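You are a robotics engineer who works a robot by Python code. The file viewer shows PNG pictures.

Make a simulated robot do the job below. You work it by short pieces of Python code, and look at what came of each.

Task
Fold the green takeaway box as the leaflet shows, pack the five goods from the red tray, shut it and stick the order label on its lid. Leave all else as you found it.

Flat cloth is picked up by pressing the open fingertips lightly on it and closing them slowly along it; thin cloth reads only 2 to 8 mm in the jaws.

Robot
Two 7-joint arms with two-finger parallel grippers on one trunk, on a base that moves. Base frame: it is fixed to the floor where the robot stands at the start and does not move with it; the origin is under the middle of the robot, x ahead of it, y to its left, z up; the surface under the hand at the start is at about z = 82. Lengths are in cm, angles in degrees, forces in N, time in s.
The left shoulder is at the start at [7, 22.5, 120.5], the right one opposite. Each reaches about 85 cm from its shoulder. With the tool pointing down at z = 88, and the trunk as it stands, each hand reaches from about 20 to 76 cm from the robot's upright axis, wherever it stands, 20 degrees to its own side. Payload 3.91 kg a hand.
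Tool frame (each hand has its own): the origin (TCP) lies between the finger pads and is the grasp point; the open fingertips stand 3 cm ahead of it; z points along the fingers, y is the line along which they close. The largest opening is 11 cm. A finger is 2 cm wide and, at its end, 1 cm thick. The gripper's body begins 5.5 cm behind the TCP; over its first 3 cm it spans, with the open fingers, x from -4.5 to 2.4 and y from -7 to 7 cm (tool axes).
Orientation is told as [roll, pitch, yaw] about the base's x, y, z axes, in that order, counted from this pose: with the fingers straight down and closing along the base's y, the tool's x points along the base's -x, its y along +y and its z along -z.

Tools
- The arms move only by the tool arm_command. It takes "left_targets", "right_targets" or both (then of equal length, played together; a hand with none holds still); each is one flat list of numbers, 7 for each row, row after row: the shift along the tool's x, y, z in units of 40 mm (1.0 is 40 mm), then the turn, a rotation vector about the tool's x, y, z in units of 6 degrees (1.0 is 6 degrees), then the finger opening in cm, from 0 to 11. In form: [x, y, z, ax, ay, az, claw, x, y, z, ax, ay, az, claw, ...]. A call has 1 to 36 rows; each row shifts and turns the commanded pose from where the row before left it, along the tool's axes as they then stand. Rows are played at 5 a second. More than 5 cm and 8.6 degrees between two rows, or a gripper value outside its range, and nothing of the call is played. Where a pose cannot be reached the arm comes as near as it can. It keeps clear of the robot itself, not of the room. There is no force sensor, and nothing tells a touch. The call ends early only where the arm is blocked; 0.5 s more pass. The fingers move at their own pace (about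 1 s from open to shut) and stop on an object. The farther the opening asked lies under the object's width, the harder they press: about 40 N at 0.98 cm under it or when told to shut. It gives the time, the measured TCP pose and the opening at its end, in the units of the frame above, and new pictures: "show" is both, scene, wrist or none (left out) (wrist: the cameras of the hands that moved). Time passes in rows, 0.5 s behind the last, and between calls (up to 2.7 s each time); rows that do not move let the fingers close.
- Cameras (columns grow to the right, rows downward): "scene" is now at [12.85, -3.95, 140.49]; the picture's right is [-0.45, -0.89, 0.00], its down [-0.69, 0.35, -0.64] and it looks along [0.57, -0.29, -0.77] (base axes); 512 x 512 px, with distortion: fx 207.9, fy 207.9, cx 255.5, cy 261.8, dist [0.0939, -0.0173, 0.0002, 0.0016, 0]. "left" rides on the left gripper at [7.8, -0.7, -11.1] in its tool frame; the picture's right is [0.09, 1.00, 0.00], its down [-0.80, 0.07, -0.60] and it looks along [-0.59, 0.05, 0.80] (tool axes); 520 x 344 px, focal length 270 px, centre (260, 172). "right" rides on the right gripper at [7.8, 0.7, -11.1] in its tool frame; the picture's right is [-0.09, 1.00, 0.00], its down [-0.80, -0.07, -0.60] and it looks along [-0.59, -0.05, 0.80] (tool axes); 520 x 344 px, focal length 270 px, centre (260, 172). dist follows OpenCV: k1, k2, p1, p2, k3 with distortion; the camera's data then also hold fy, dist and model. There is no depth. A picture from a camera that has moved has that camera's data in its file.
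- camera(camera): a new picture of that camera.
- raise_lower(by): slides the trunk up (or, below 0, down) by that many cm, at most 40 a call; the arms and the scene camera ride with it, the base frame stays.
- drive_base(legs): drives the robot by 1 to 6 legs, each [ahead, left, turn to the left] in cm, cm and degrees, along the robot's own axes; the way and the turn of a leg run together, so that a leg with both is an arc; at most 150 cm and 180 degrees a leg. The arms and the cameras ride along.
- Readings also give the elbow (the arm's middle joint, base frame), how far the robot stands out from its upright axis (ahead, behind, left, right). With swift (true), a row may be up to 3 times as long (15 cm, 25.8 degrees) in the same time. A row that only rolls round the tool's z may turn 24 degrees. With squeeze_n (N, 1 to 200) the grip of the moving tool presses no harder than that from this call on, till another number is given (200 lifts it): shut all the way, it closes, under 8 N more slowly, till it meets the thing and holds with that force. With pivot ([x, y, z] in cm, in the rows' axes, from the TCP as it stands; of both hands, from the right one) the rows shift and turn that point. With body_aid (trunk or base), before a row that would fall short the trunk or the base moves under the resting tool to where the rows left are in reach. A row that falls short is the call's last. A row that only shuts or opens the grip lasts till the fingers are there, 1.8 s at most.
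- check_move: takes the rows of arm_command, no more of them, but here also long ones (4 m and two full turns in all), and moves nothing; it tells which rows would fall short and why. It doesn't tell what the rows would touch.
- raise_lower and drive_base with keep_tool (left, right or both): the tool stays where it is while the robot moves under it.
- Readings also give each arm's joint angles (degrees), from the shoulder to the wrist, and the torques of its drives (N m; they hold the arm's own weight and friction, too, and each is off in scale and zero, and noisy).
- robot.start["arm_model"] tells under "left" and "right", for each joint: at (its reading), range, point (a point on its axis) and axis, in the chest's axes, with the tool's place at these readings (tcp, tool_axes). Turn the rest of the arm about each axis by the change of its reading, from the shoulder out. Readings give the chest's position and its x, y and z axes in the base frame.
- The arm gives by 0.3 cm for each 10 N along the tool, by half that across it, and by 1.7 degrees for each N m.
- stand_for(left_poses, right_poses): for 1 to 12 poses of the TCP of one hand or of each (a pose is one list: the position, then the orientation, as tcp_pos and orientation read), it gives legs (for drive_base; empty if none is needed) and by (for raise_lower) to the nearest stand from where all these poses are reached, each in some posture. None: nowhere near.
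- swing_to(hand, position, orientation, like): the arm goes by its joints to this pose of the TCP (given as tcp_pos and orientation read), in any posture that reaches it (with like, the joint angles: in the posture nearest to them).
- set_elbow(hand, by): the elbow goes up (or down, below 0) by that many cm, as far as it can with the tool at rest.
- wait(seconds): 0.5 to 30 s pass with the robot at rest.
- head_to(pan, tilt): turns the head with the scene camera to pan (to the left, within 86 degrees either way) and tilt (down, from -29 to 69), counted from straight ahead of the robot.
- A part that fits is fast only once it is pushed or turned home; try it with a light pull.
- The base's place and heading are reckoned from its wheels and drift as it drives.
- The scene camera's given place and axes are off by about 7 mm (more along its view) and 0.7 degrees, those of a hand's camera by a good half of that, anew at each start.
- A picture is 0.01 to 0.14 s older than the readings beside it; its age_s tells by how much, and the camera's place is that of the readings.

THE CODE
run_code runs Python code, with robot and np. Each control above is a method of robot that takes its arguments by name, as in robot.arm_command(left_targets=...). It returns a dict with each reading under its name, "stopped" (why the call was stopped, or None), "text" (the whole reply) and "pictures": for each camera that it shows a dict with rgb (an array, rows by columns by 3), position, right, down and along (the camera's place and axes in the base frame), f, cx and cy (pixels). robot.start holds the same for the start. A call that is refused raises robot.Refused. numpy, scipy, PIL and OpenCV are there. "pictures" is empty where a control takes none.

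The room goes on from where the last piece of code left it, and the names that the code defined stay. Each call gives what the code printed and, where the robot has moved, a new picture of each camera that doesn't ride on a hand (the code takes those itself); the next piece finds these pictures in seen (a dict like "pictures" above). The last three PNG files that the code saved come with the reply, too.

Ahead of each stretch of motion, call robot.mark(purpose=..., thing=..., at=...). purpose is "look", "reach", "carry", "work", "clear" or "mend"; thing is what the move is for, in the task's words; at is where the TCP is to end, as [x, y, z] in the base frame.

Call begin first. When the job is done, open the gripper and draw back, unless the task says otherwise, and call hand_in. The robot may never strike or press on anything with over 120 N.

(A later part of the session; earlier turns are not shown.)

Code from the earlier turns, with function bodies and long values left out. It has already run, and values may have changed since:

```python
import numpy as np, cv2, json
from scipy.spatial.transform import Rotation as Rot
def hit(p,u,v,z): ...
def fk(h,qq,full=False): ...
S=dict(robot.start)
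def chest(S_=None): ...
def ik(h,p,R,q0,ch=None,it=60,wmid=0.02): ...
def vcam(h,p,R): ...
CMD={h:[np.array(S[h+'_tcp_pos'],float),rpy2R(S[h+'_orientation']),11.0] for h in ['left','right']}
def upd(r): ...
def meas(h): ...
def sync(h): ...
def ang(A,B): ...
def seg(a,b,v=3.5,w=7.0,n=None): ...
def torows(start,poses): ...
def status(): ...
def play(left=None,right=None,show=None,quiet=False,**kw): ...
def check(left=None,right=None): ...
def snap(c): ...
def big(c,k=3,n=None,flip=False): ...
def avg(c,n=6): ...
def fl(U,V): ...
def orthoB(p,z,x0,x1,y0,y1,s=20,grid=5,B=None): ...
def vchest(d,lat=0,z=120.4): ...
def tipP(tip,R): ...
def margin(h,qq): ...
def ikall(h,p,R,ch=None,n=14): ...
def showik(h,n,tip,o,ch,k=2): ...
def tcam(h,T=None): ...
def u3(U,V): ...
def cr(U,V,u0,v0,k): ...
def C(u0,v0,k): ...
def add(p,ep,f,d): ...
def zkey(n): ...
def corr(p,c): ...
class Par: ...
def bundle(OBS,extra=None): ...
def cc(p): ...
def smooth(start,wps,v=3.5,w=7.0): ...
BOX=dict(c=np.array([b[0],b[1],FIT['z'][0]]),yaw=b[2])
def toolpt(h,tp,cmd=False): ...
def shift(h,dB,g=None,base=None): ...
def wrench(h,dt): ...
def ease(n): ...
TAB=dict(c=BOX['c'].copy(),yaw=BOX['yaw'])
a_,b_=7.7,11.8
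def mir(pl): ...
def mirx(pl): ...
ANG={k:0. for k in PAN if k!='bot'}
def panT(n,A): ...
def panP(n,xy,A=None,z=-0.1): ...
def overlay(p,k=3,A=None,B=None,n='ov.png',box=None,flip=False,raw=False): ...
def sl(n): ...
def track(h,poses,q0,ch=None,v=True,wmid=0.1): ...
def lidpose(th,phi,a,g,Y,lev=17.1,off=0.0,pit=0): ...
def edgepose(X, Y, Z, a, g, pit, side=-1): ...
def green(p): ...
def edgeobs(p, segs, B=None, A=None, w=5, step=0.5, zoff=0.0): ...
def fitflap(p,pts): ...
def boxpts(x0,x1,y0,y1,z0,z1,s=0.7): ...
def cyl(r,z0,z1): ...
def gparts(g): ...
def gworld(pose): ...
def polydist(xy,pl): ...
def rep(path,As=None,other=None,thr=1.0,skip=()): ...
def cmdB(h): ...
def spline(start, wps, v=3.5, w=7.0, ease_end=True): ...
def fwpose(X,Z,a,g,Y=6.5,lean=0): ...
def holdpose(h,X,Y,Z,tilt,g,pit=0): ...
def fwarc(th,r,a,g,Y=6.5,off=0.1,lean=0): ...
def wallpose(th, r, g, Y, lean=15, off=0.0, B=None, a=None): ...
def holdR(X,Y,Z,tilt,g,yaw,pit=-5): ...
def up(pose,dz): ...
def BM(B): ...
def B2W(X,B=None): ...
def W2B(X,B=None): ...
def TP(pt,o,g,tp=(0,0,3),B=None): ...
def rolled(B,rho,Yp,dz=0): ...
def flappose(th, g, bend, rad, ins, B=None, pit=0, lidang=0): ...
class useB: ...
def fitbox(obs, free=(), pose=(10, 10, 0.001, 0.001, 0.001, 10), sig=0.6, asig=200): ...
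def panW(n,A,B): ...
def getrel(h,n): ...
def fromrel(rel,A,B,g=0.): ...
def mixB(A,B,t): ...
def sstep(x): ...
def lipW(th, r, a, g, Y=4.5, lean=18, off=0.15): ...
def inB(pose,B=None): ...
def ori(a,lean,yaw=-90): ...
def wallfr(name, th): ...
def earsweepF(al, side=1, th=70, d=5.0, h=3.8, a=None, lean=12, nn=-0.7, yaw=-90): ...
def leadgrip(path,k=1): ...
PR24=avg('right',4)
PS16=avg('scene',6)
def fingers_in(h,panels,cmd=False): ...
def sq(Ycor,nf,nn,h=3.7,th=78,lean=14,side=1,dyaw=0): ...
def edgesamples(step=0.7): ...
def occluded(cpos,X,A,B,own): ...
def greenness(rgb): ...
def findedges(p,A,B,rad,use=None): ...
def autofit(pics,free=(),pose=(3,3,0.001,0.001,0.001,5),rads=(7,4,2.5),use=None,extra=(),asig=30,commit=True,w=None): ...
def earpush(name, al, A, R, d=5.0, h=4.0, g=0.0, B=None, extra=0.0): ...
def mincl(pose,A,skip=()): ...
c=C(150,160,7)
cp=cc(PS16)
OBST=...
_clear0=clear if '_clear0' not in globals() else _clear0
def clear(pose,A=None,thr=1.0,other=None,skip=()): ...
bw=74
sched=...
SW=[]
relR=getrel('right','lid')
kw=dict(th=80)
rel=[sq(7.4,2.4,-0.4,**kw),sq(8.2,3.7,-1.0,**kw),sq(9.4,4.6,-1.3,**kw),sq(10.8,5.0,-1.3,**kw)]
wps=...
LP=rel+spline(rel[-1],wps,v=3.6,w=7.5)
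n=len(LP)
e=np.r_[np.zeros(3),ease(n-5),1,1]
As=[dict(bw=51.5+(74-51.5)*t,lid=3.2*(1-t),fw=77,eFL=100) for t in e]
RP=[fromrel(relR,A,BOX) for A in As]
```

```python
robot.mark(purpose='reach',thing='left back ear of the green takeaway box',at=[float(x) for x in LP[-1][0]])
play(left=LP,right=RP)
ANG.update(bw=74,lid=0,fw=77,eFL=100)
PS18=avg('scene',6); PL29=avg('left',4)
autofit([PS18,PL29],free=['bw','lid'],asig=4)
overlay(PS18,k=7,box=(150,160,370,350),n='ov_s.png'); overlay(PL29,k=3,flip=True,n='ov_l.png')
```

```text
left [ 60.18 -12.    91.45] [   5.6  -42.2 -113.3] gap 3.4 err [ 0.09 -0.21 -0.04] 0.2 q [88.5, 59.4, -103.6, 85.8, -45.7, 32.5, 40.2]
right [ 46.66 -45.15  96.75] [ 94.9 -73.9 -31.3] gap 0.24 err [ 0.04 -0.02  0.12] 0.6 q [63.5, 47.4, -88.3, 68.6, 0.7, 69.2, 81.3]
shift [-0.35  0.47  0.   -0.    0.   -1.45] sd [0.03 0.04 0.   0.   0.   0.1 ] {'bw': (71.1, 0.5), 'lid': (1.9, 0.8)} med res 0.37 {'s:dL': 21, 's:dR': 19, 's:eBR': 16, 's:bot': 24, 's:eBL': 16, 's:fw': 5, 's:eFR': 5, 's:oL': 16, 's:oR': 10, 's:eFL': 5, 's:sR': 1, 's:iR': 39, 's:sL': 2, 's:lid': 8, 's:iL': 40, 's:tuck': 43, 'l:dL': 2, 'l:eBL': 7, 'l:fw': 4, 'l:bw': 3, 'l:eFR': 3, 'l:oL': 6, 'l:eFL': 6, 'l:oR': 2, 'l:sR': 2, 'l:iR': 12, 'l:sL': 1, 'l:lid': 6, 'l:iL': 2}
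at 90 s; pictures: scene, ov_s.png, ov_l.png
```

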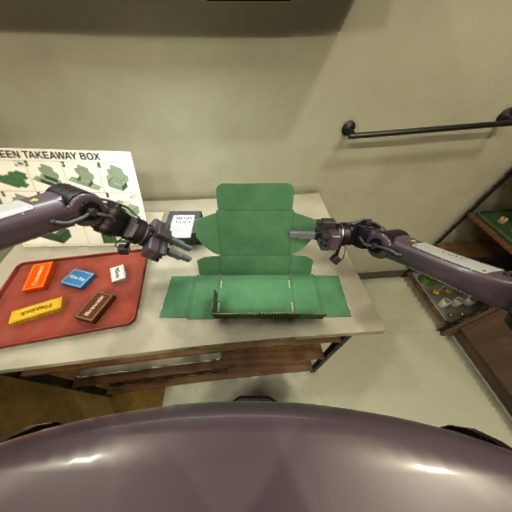

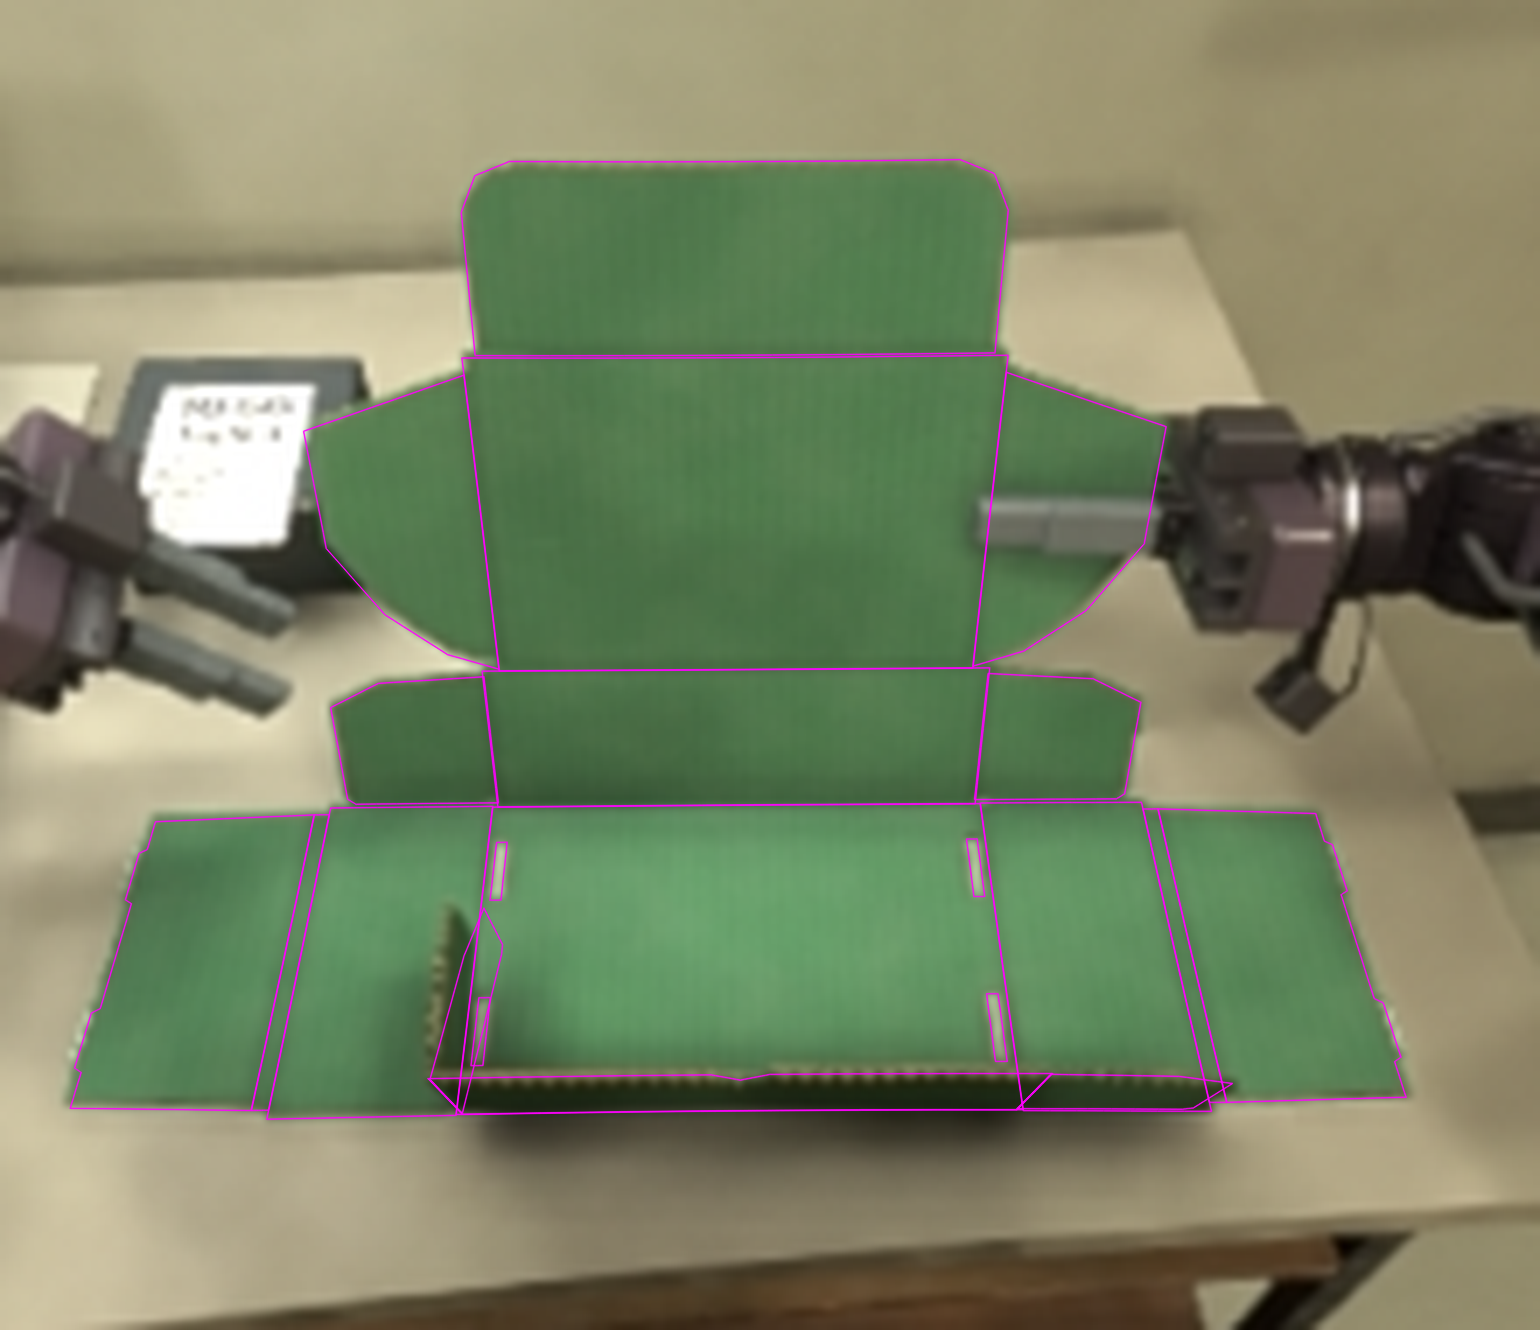

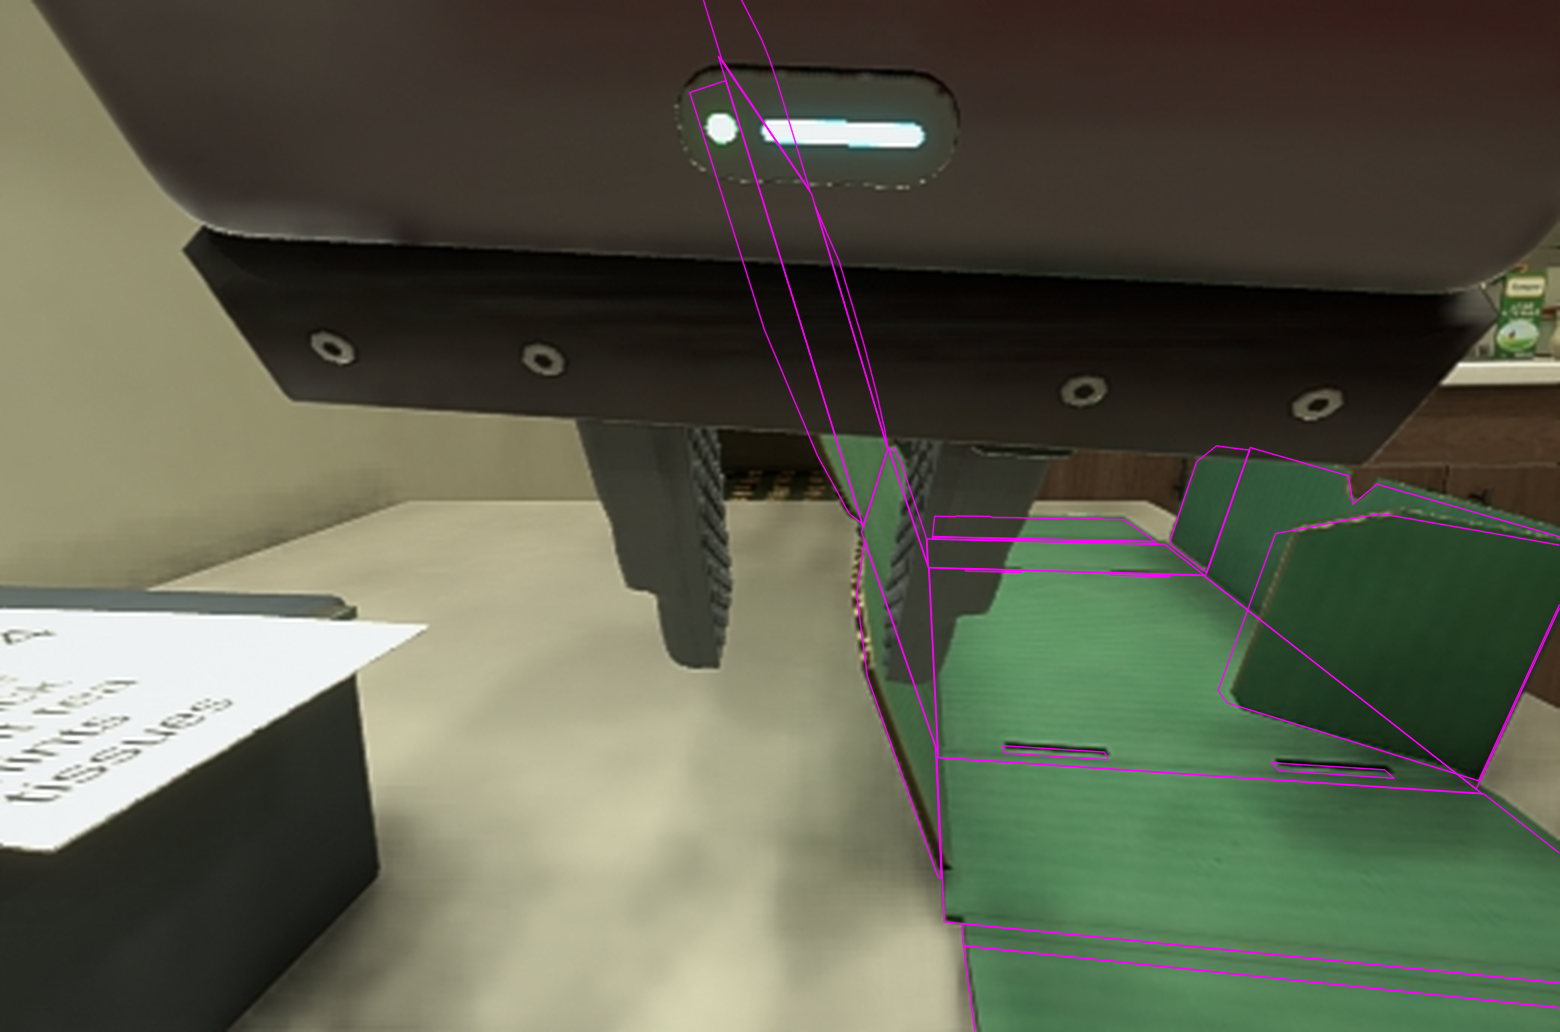

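```python
c=C(150,160,7); ANG['eFL']=90
PL30=avg('left',4)
autofit([PS18,PL30],free=['bw','lid','fw','eFL'],asig=4,extra=[(PS18,'eFL',(-13.48,18.65),c(450,905)),(PL30,'eFL',(-13.48,18.65),fl(1293,532)),(PL30,'eFL',(-8.1,18.55),fl(1233,697)),
 (PL30,'bot',(5.61,11.15),fl(1004,747)),(PL30,'bot',(2.46,11.15),fl(1107,752)),(PL30,'bot',(-2.46,11.15),fl(1274,765)),(PL30,'bot',(-5.61,11.15),fl(1390,772))])
overlay(PL30,k=3,flip=True,n='ov_l.png')
bw=ANG['bw']
sched=[(-9,5.6,4.6,6,43,-84),(8,5.5,4.5,6,41,-82),(26,5.3,4.4,7,38,-79),(45,5.2,4.3,9,35,-76),(64,5.1,4.2,13,32,-72),(83,5,4.2,17,29,-68),(102,5,4.2,20,26,-64),(121,5,4.2,23,23,-60),(139,5,4.2,25,20,-57),(154,5,4.2,26,18,-55),(165,5,4.2,26,17,-54),(172,5,4.2,26,17,-54)]
SW=[];As=[]
for al,d,h,a,lean,yaw in sched:
    A=dict(eBL=al); p=earpush('eBL',al,A,ori(a,lean,yaw),d=d,h=h); SW.append(p); As.append(A)
    print(al,W2B(p[0]+p[1]@[0,0,3.05]),clear(p,dict(ANG,**A),2.0,None,('eBL',)))
app=[TP([11.7,20.0,6.0],ori(7.5,42.5,-84),0,(0,0,3.05)),TP([11.9,18.2,4.5],ori(7,43,-84),0,(0,0,3.05))]
print(W2B(CMD['left'][0]+CMD['left'][1]@[0,0,3.05])); rep(app,thr=1.5)
fingers_in('right',['lid'])
```

```text
shift [ 0.02  0.06  0.   -0.    0.   -0.32] sd [0.03 0.03 0.   0.   0.   0.09] {'bw': (68.3, 1.1), 'lid': (5.8, 1.7), 'fw': (75.5, 0.4), 'eFL': (91.9, 1.2)} med res 0.25 {'s:dL': 22, 's:dR': 19, 's:eBR': 15, 's:bot': 30, 's:eBL': 16, 's:fw': 5, 's:bw': 1, 's:eFR': 7, 's:oL': 17, 's:eFL': 5, 's:oR': 11, 's:sR': 1, 's:iR': 40, 's:sL': 2, 's:lid': 8, 's:iL': 40, 's:tuck': 43, 'l:fw': 4, 'l:eFR': 3, 'l:oL': 4, 'l:oR': 4, 'l:eFL': 5, 'l:sR': 3, 'l:iR': 24, 'l:lid': 6, 'l:iL': 3}
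-9 [12.89 16.57  2.79] ['body/dL 1.8', 'body/disp 2.6', 'body/label 0.4', 'cam/tray 2.6']
8 [10.29 17.19  3.71] ['body/label 2.3']
26 [ 8.43 16.93  4.34] []
45 [ 6.81 16.19  4.88] []
64 [ 5.56 15.    5.27] []
83 [ 4.79 13.4   5.58] []
102 [ 4.49 11.55  5.69] []
121 [4.86 9.66 5.55] []
139 [5.55 8.34 5.27] []
154 [6.41 7.43 4.93] []
165 [7.17 6.92 4.63] ['f+/bw 1.3', 'f-/bw 1.9']
172 [7.72 6.68 4.41] ['f+/bw 0.7', 'f-/bw 1.3', 'body/lid 1.7', 'body/dL 1.7']
[10.49 20.8   7.  ]
  1 f-/eBL 0.9, body/label 2.2
lid f+ [array([ 24.17, -10.03,   0.27]), array([22.17, -9.98,  0.27])]
lid f- [array([ 24.17, -10.04,   0.03]), array([22.17, -9.98,  0.03])]
at 91 s; pictures: ov_l.png
```

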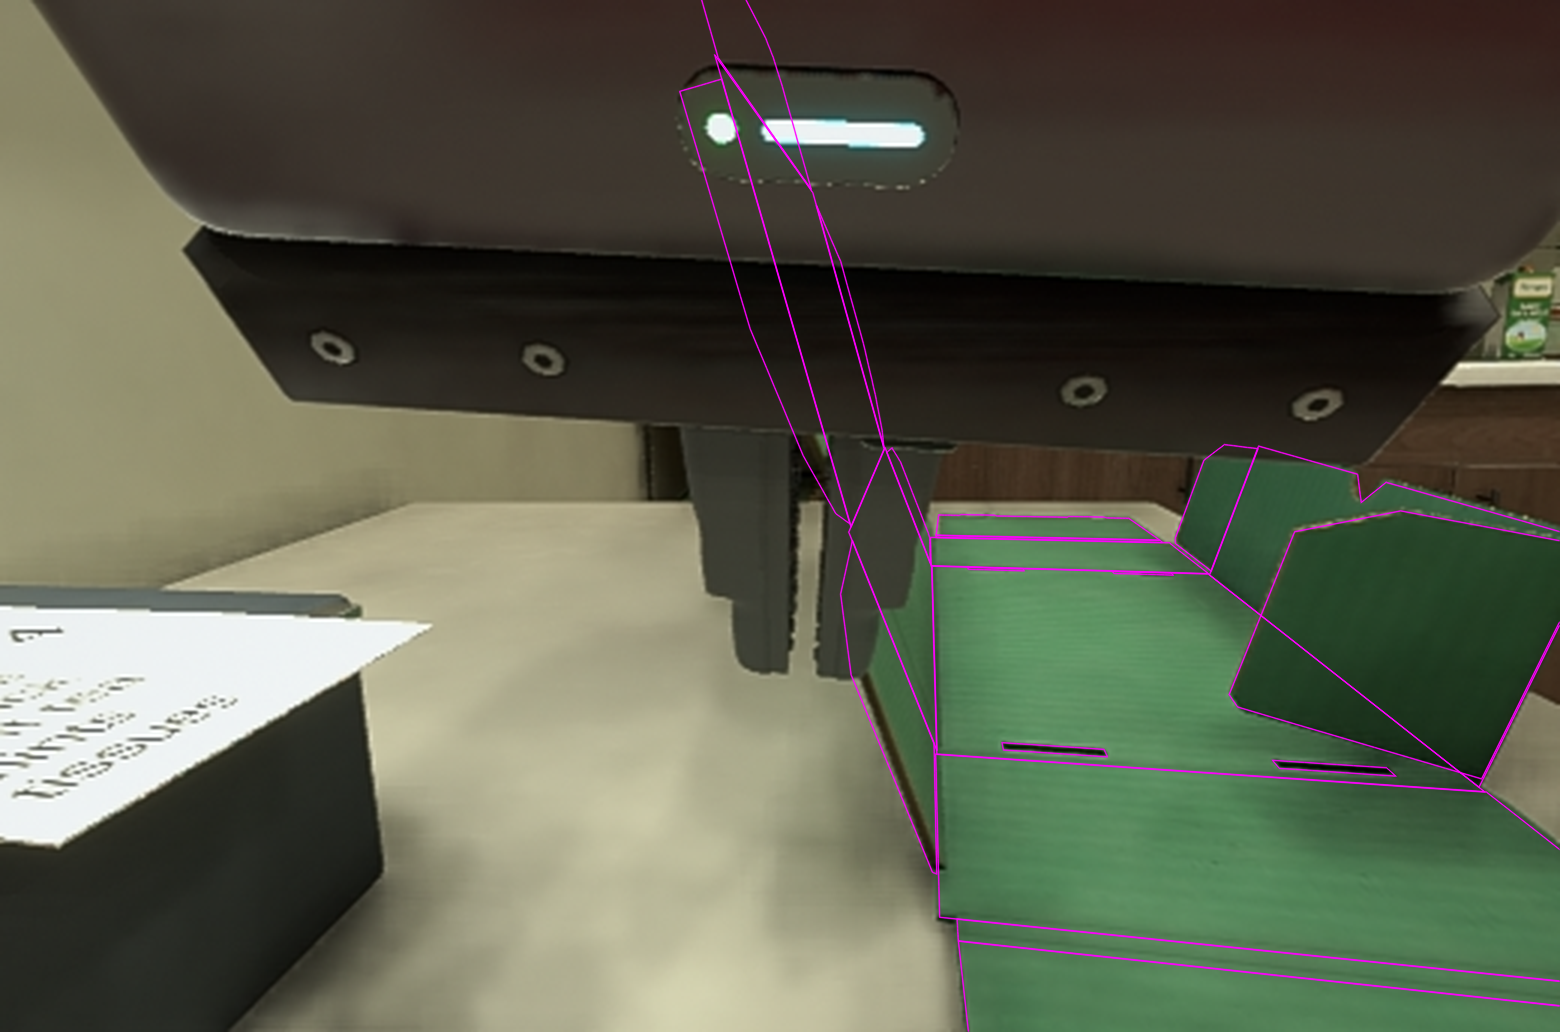

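```python
ANG.update(bw=71,lid=3)
SW=[];As=[]
for al,d,h,a,lean,yaw in sched[1:]:
    A=dict(eBL=al); p=earpush('eBL',al,A,ori(a,lean,yaw),d=d,h=h); SW.append(p); As.append(A)
    print(al,W2B(p[0]+p[1]@[0,0,3.05]),clear(p,dict(ANG,**A),2.0,None,('eBL',)))
app=[TP([11.5,19.7,5.9],ori(7.5,42.5,-84),0,(0,0,3.05)),TP([11.6,17.7,4.3],ori(7,42.5,-83),0,(0,0,3.05))]
rep(seg(CMD['left'],app[0],n=2)+seg(app[0],app[1],n=3),thr=1.8)
LP=app+SW
check(left=LP)
```

```text
8 [10.03 17.18  3.86] ['body/label 2.6']
26 [ 8.16 16.89  4.4 ] []
45 [ 6.57 16.18  4.84] []
64 [ 5.31 15.    5.16] []
83 [ 4.52 13.4   5.44] []
102 [ 4.22 11.55  5.54] []
121 [4.59 9.67 5.41] []
139 [5.28 8.36 5.18] []
154 [6.14 7.45 4.88] []
165 [6.91 6.93 4.61] ['f+/bw 1.3', 'f-/bw 1.9']
172 [7.46 6.69 4.42] ['f+/bw 0.7', 'f-/bw 1.3', 'body/lid 1.6', 'body/dL 1.6']
  0 f-/eBL 1.8
  1 f-/eBL 1.4
  2 f-/eBL 0.9
  3 f+/eBL 1.7, f-/eBL 0.8
  4 f+/eBL 1.7, f-/eBL 0.8, body/label 2.1
every row is in reach
at 91 s; pictures: scene
```

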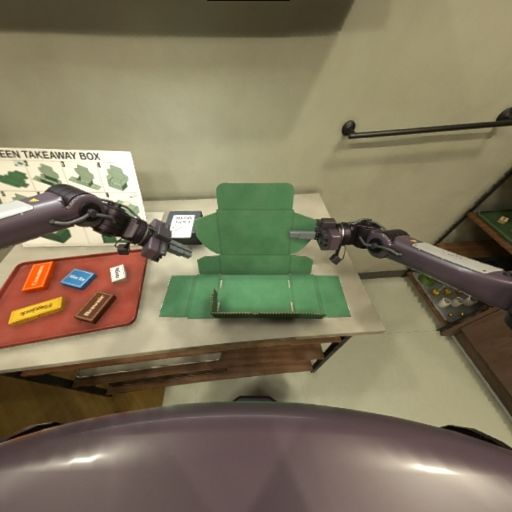

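```python
robot.mark(purpose='work',thing='left back ear of the green takeaway box (fold in)',at=[float(x) for x in LP[-1][0]])
play(left=LP,squeeze_n=30)
ANG['eBL']=170
PS19=avg('scene',6); PL31=avg('left',4)
autofit([PS19,PL31],free=['bw','lid'],asig=4)
overlay(PS19,k=7,box=(150,160,370,350),n='ov_s.png'); overlay(PL31,k=3,flip=True,n='ov_l.png')
```

```text
left [ 49.92 -23.85  89.35] [ 13.2 -28.  -86.9] gap 0.02 err [-0.01 -0.03  0.05] 0.1 q [86.1, 42.8, -101.8, 109.1, -48.9, -22.2, 90.8]
right [ 46.62 -45.45  96.64] [ 94.3 -73.9 -30.7] gap 0.24 err [ 0.   -0.32  0.01] 0.4 q [63.3, 47.2, -88.4, 68.1, 0.4, 69.3, 80.6]
shift [-0.03 -0.38  0.    0.    0.    0.07] sd [0.05 0.03 0.   0.   0.   0.13] {'bw': (69.5, 0.9), 'lid': (4.9, 1.3)} med res 0.34 {'s:dL': 12, 's:dR': 19, 's:eBR': 16, 's:bot': 28, 's:fw': 2, 's:iR': 38, 's:oL': 24, 's:oR': 10, 's:eFL': 1, 's:sR': 2, 's:sL': 2, 's:lid': 8, 's:iL': 31, 's:tuck': 43, 'l:dL': 8, 'l:bot': 2, 'l:eBL': 10, 'l:iR': 4, 'l:bw': 12, 'l:oL': 1}
at 94 s; pictures: scene, ov_s.png, ov_l.png
```

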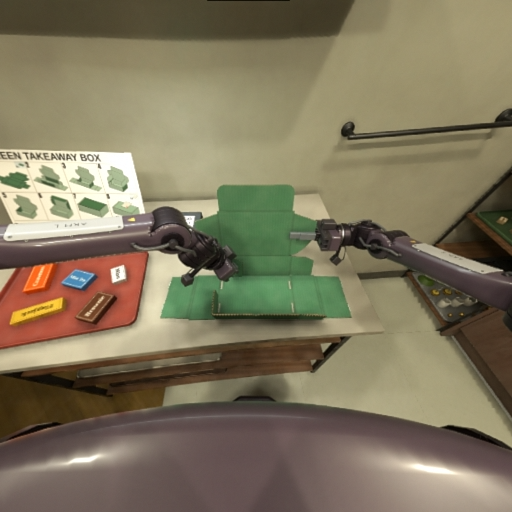

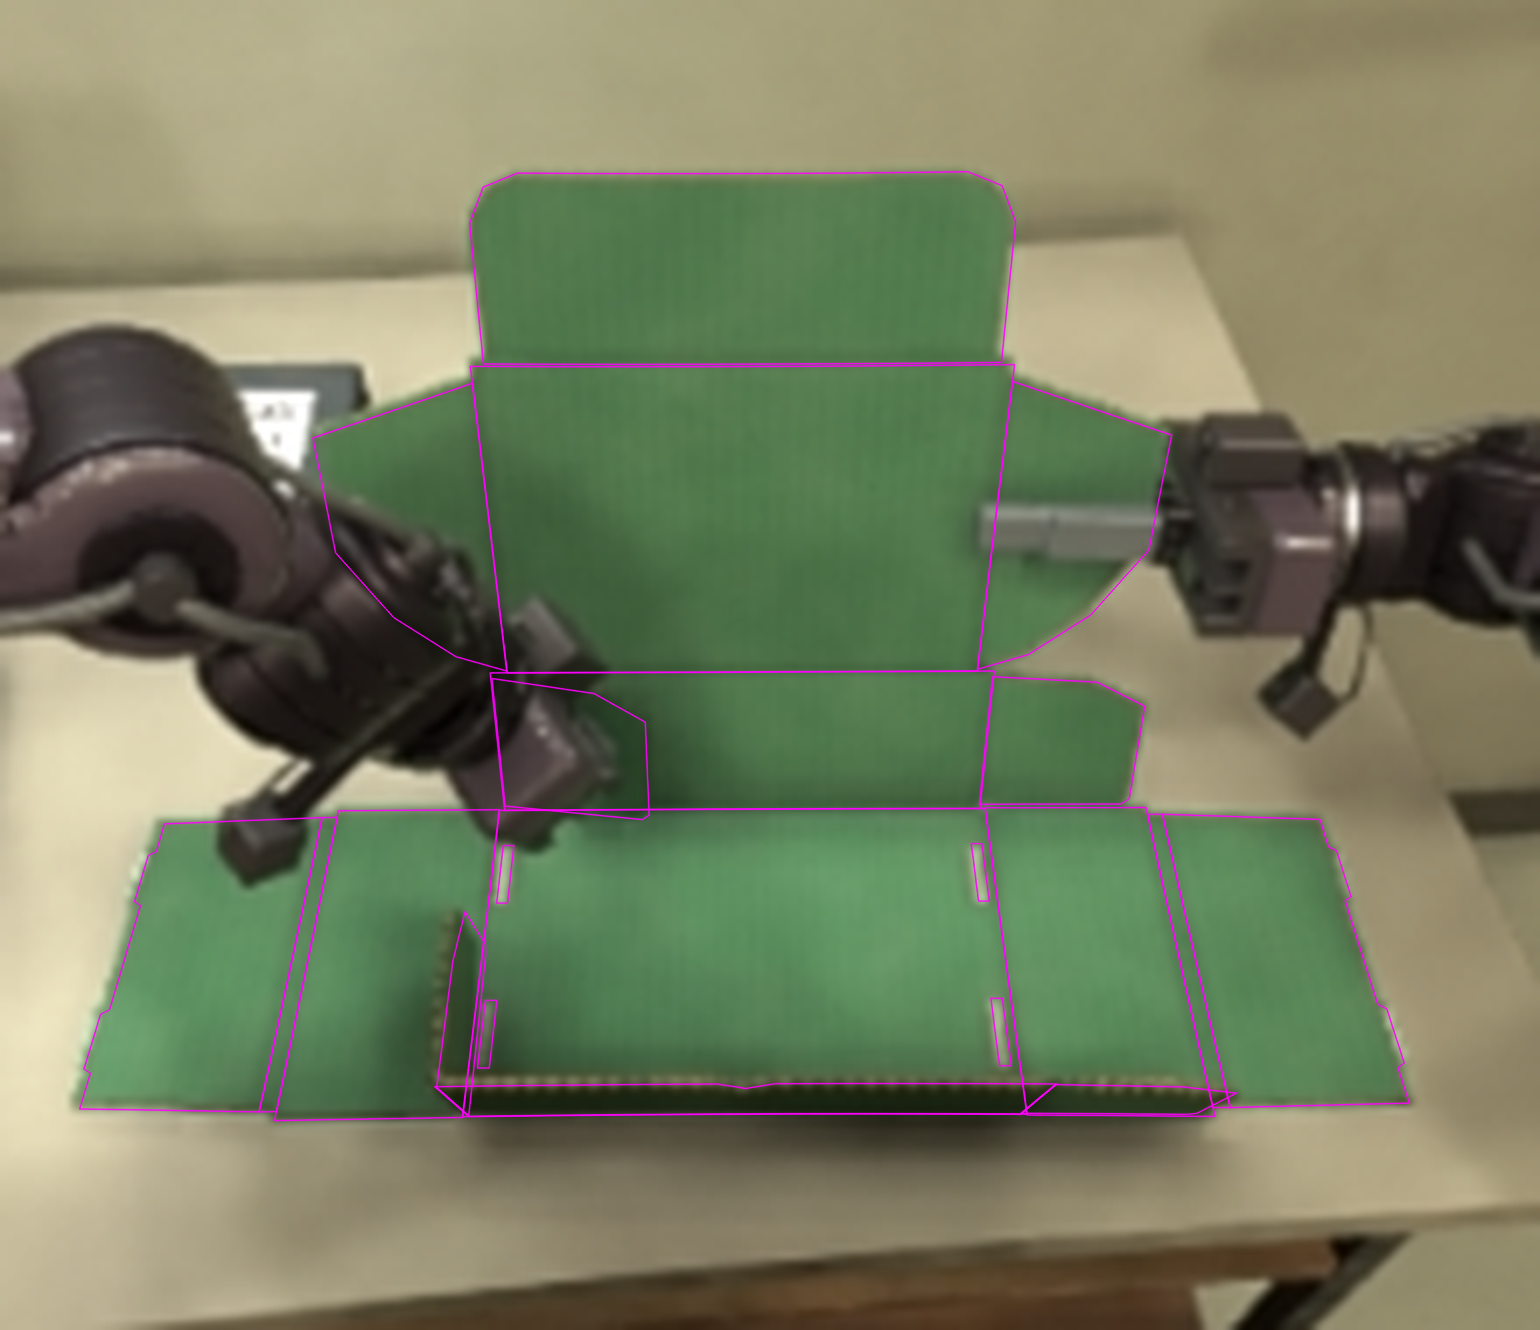

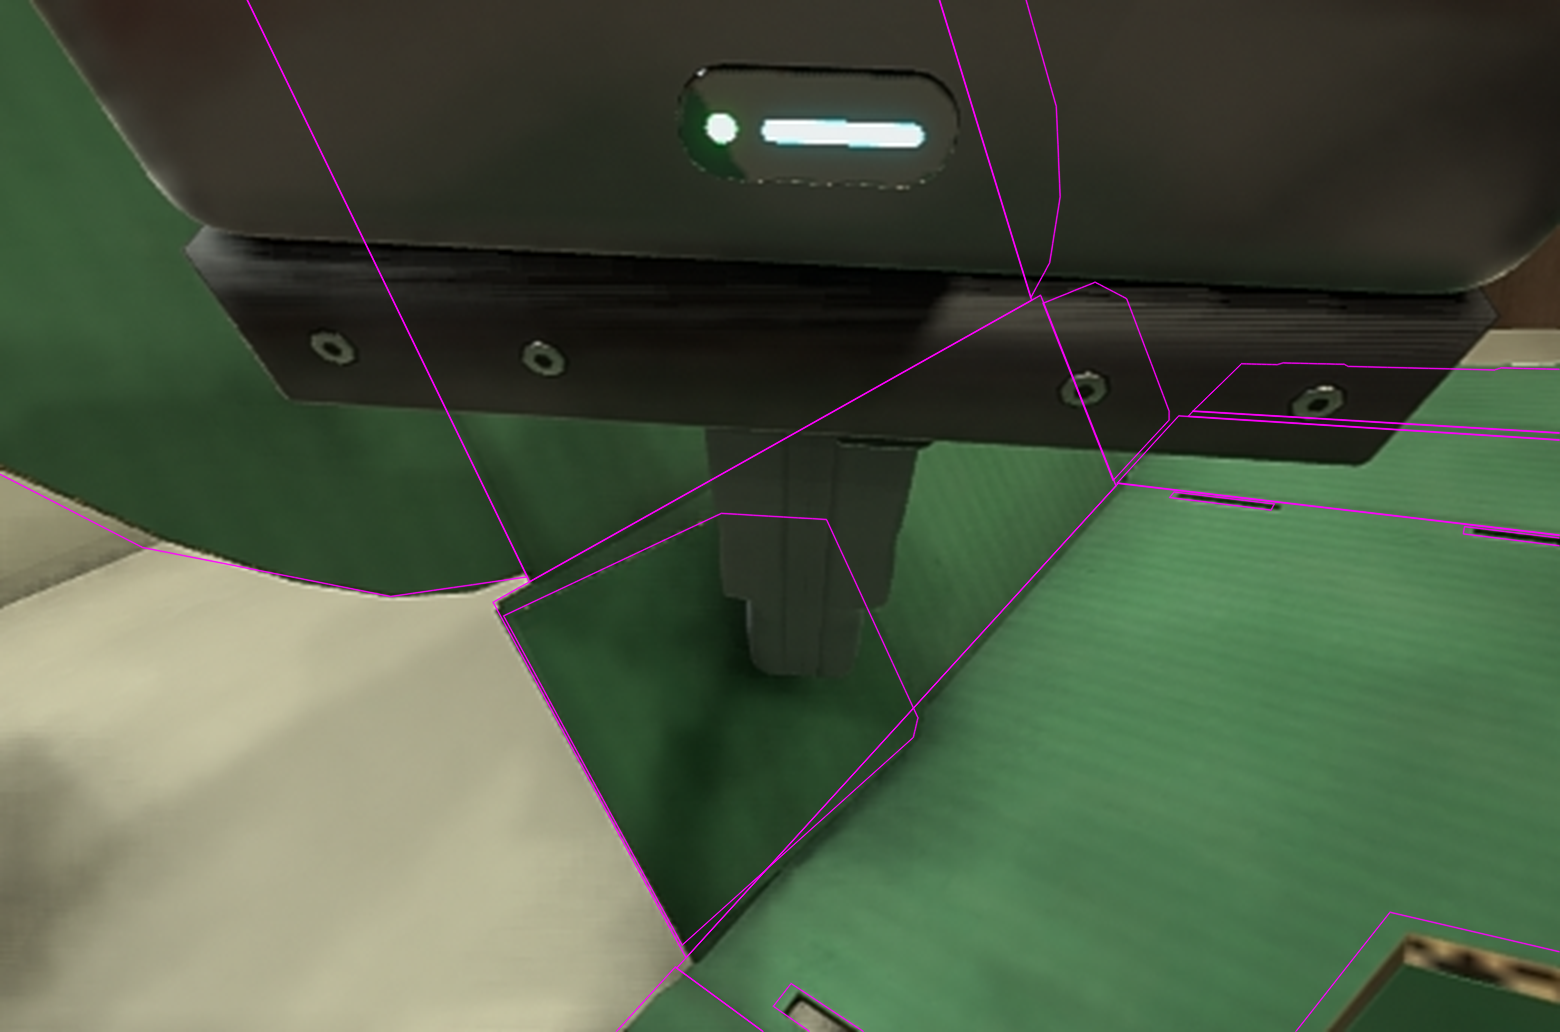

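```python
ANG.update(bw=70,lid=4)
fingers_in('left',['bw']); fingers_in('right',['lid'])
def lidpose(h,Y,pit,g,A=None,n=0.0,side=1,B=None,pan='lid'):
    A=dict(ANG,**(A or {})); Rp,tp=panT(pan,A); u=Rp[:,0]; Yv=np.array([0,side,0.]); p=np.radians(pit)
    z=-(np.cos(p)*Yv+np.sin(p)*u); x=-np.cos(p)*u+np.sin(p)*Yv; R=np.c_[x,np.cross(z,x),z]
    return TP(Rp@np.array([a_+h,side*Y,-0.1+n])+tp,R,g,(0,0,3.05),B)
G=lidpose(19.3,7.0,35,3.0)
print(clear(G,None,2.0,CMD['right']))
back=[];As=[]
for al,d,h,a,lean,yaw in [(160,5,4.2,26,18,-55),(140,5,4.2,24,22,-59),(118,5,4.3,21,27,-64),(97,5,4.5,18,32,-69)]:
    back.append(earpush('eBL',al,{},ori(a,lean,yaw),d=d,h=h)); As.append({'eBL':al})
def rotmix(Ra,Rb,t): return Ra@Rot.from_rotvec(Rot.from_matrix(Ra.T@Rb).as_rotvec()*t).as_matrix()
Rg=BM(BOX).T@G[1]; R1=ori(18,32,-69)
wps=[TP([4.0,15.0,8.5],rotmix(R1,Rg,0.2),0.5,(0,0,3.05)),TP([6.0,16.5,15.5],rotmix(R1,Rg,0.55),2.5,(0,0,3.05)),TP([10.3,15.8,22.3],rotmix(R1,Rg,0.9),3.5,(0,0,3.05)),lidpose(23.9,13.5,35,3.5),lidpose(21.6,10.3,35,3.2),lidpose(19.3,7.0,35,2.0)]
tr=spline(back[-1],wps,v=3.6,w=7.5)
LP=back+tr+[[G[0],G[1],0.0]]
for p in LP: print(W2B(p[0]+p[1]@[0,0,3.05]),round(p[2],1))
rep(LP,As+[{'eBL':90}]*(len(tr)+1),CMD['right'],thr=1.3)
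track('left',LP,S['left_joint angles']);check(left=LP)
```

```text
bw f+ [array([12.52,  6.26,  1.51]), array([11.35,  7.81,  1.98])]
bw f- [array([12.52,  6.25,  1.52]), array([11.34,  7.8 ,  2.  ])]
lid f+ [array([24.07, -9.96, -0.08]), array([22.07, -9.91, -0.07])]
lid f- [array([24.07, -9.96, -0.32]), array([22.07, -9.91, -0.31])]
['f+/lid 1.4', 'f-/lid 1.4', 'f+/tuck 1.4', 'f-/tuck 1.4', 'body/tuck 1.3', 'f+/dL 1.4', 'f-/dL 1.4', 'body/dL 1.9']
[6.65 7.14 4.75] 0.0
[5.41 8.3  5.2 ] 0.0
[4.63 9.93 5.59] 0.0
[ 4.45 11.95  5.87] 0.0
[ 4.14 13.92  7.19] 0.2
[ 4.05 15.45  9.59] 0.8
[ 4.9  16.28 12.71] 1.8
[ 6.13 16.49 15.83] 2.6
[ 7.61 16.28 19.2 ] 3.1
[ 9.5  15.95 21.88] 3.5
[12.33 15.22 22.52] 3.5
[14.8  13.46 22.71] 3.5
[14.28 10.85 20.91] 3.3
[13.76  8.19 19.08] 2.6
[13.53  7.   18.29] 2.0
[13.53  7.   18.29] 0.0
  0 f+/eBL 0.0, f-/eBL 0.4
  1 f+/eBL 0.0, f-/eBL 0.3
  2 f+/eBL 0.0, f-/eBL 0.0
  3 f+/eBL 0.2, f-/eBL 0.0
  4 f-/eBL 1.3
  13 f+/lid 1.2, f-/lid 1.2, f+/tuck 1.2, f-/tuck 1.2, f+/dL 1.2, f-/dL 1.2
  14 f+/lid 0.9, f-/lid 0.9, f+/tuck 0.9, f-/tuck 0.9, body/tuck 1.3, f+/dL 0.9, f-/dL 0.9
  15 f+/lid -0.1, f-/lid -0.1, f+/tuck -0.1, f-/tuck -0.1, body/tuck 1.3, f+/dL -0.1, f-/dL -0.1
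0 [ 76  45 -90 110 -54 -25  85] 0.0 0.0 m 30
1 [ 75  50 -88 112 -52 -20  78] 0.0 0.0 m 32
2 [ 73  56 -87 113 -49 -11  70] 0.0 0.0 m 31
3 [ 72  61 -85 111 -48  -1  61] 0.0 0.0 m 33
4 [ 72  64 -83 109 -50   6  59] 0.0 0.0 m 34
5 [ 74  66 -81 107 -53  15  57] 0.0 0.0 m 31
6 [ 78  65 -80 101 -58  25  55] 0.0 0.0 m 26
7 [ 82  61 -81  94 -63  33  53] 0.0 0.0 m 21
8 [ 88  57 -85  86 -66  41  51] 0.0 0.0 m 18
9 [ 95  51 -91  76 -69  51  48] 0.0 0.0 m 15
10 [ 100   42 -101   64  -68   61   44] 0.0 0.0 m 16
11 [ 102   33 -109   54  -64   70   45] 0.0 0.0 m 20
12 [  98   34 -103   58  -61   64   49] 0.0 0.0 m 23
13 [ 94  34 -99  61 -58  59  52] 0.0 0.0 m 26
14 [ 92  34 -98  62 -56  57  54] 0.0 0.0 m 28
15 [ 93  34 -99  62 -56  57  54] 0.0 0.0 m 28
every row is in reach
at 94 s; pictures: scene
```

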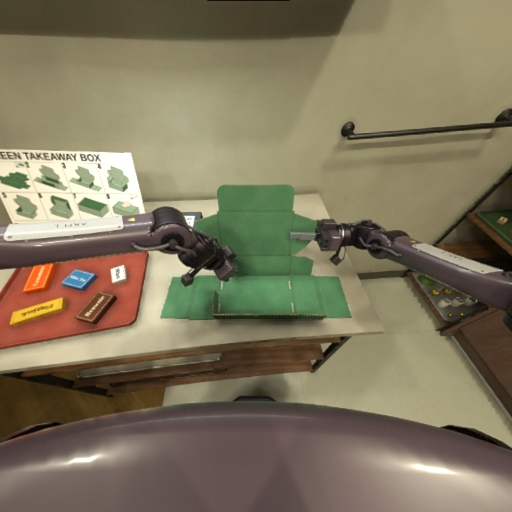

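```python
robot.mark(purpose='reach',thing='lid of the green takeaway box (hold it for the right ears)',at=[float(x) for x in LP[-1][0]])
play(left=LP,squeeze_n=45)
ANG['eBL']=90
PS20=avg('scene',6); PL32=avg('left',4)
autofit([PS20,PL32],free=['bw','lid'],asig=3)
overlay(PS20,k=7,box=(150,160,370,350),n='ov_s.png'); overlay(PL32,k=3,flip=True,n='ov_l.png')
fingers_in('left',['lid']); fingers_in('right',['lid'])
```

```text
left [ 57.75 -25.9  102.22] [-26.9 -51.9 -94. ] gap 0.29 err [ 0.12 -0.1   0.  ] 0.3 q [91.7, 34.5, -95.8, 63.3, -58.7, 55.4, 52.9]
right [ 46.57 -45.12  96.66] [ 94.7 -73.9 -31. ] gap 0.24 err [-0.05  0.01  0.03] 0.5 q [63.3, 47.4, -88.1, 68.5, 0.0, 69.2, 80.4]
shift [ 0.22  0.41  0.   -0.    0.   -0.48] sd [0.04 0.04 0.   0.   0.   0.11] {'bw': (68.8, 1.2), 'lid': (6.0, 1.6)} med res 0.28 {'s:dL': 20, 's:dR': 19, 's:eBR': 15, 's:bot': 23, 's:eBL': 2, 's:fw': 5, 's:bw': 7, 's:eFR': 2, 's:oL': 21, 's:eFL': 5, 's:oR': 8, 's:sR': 2, 's:iR': 40, 's:sL': 2, 's:lid': 6, 's:iL': 40, 's:tuck': 44, 'l:iR': 35}
lid f+ [array([27.8 ,  6.09, -0.03]), array([26.16,  7.23,  0.  ])]
lid f- [array([27.81,  6.09,  0.26]), array([26.16,  7.23,  0.29])]
lid f+ [array([24.02, -9.99,  0.29]), array([22.02, -9.94,  0.32])]
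lid f- [array([24.02, -9.99,  0.05]), array([22.02, -9.94,  0.08])]
at 98 s; pictures: scene, ov_s.png, ov_l.png
```

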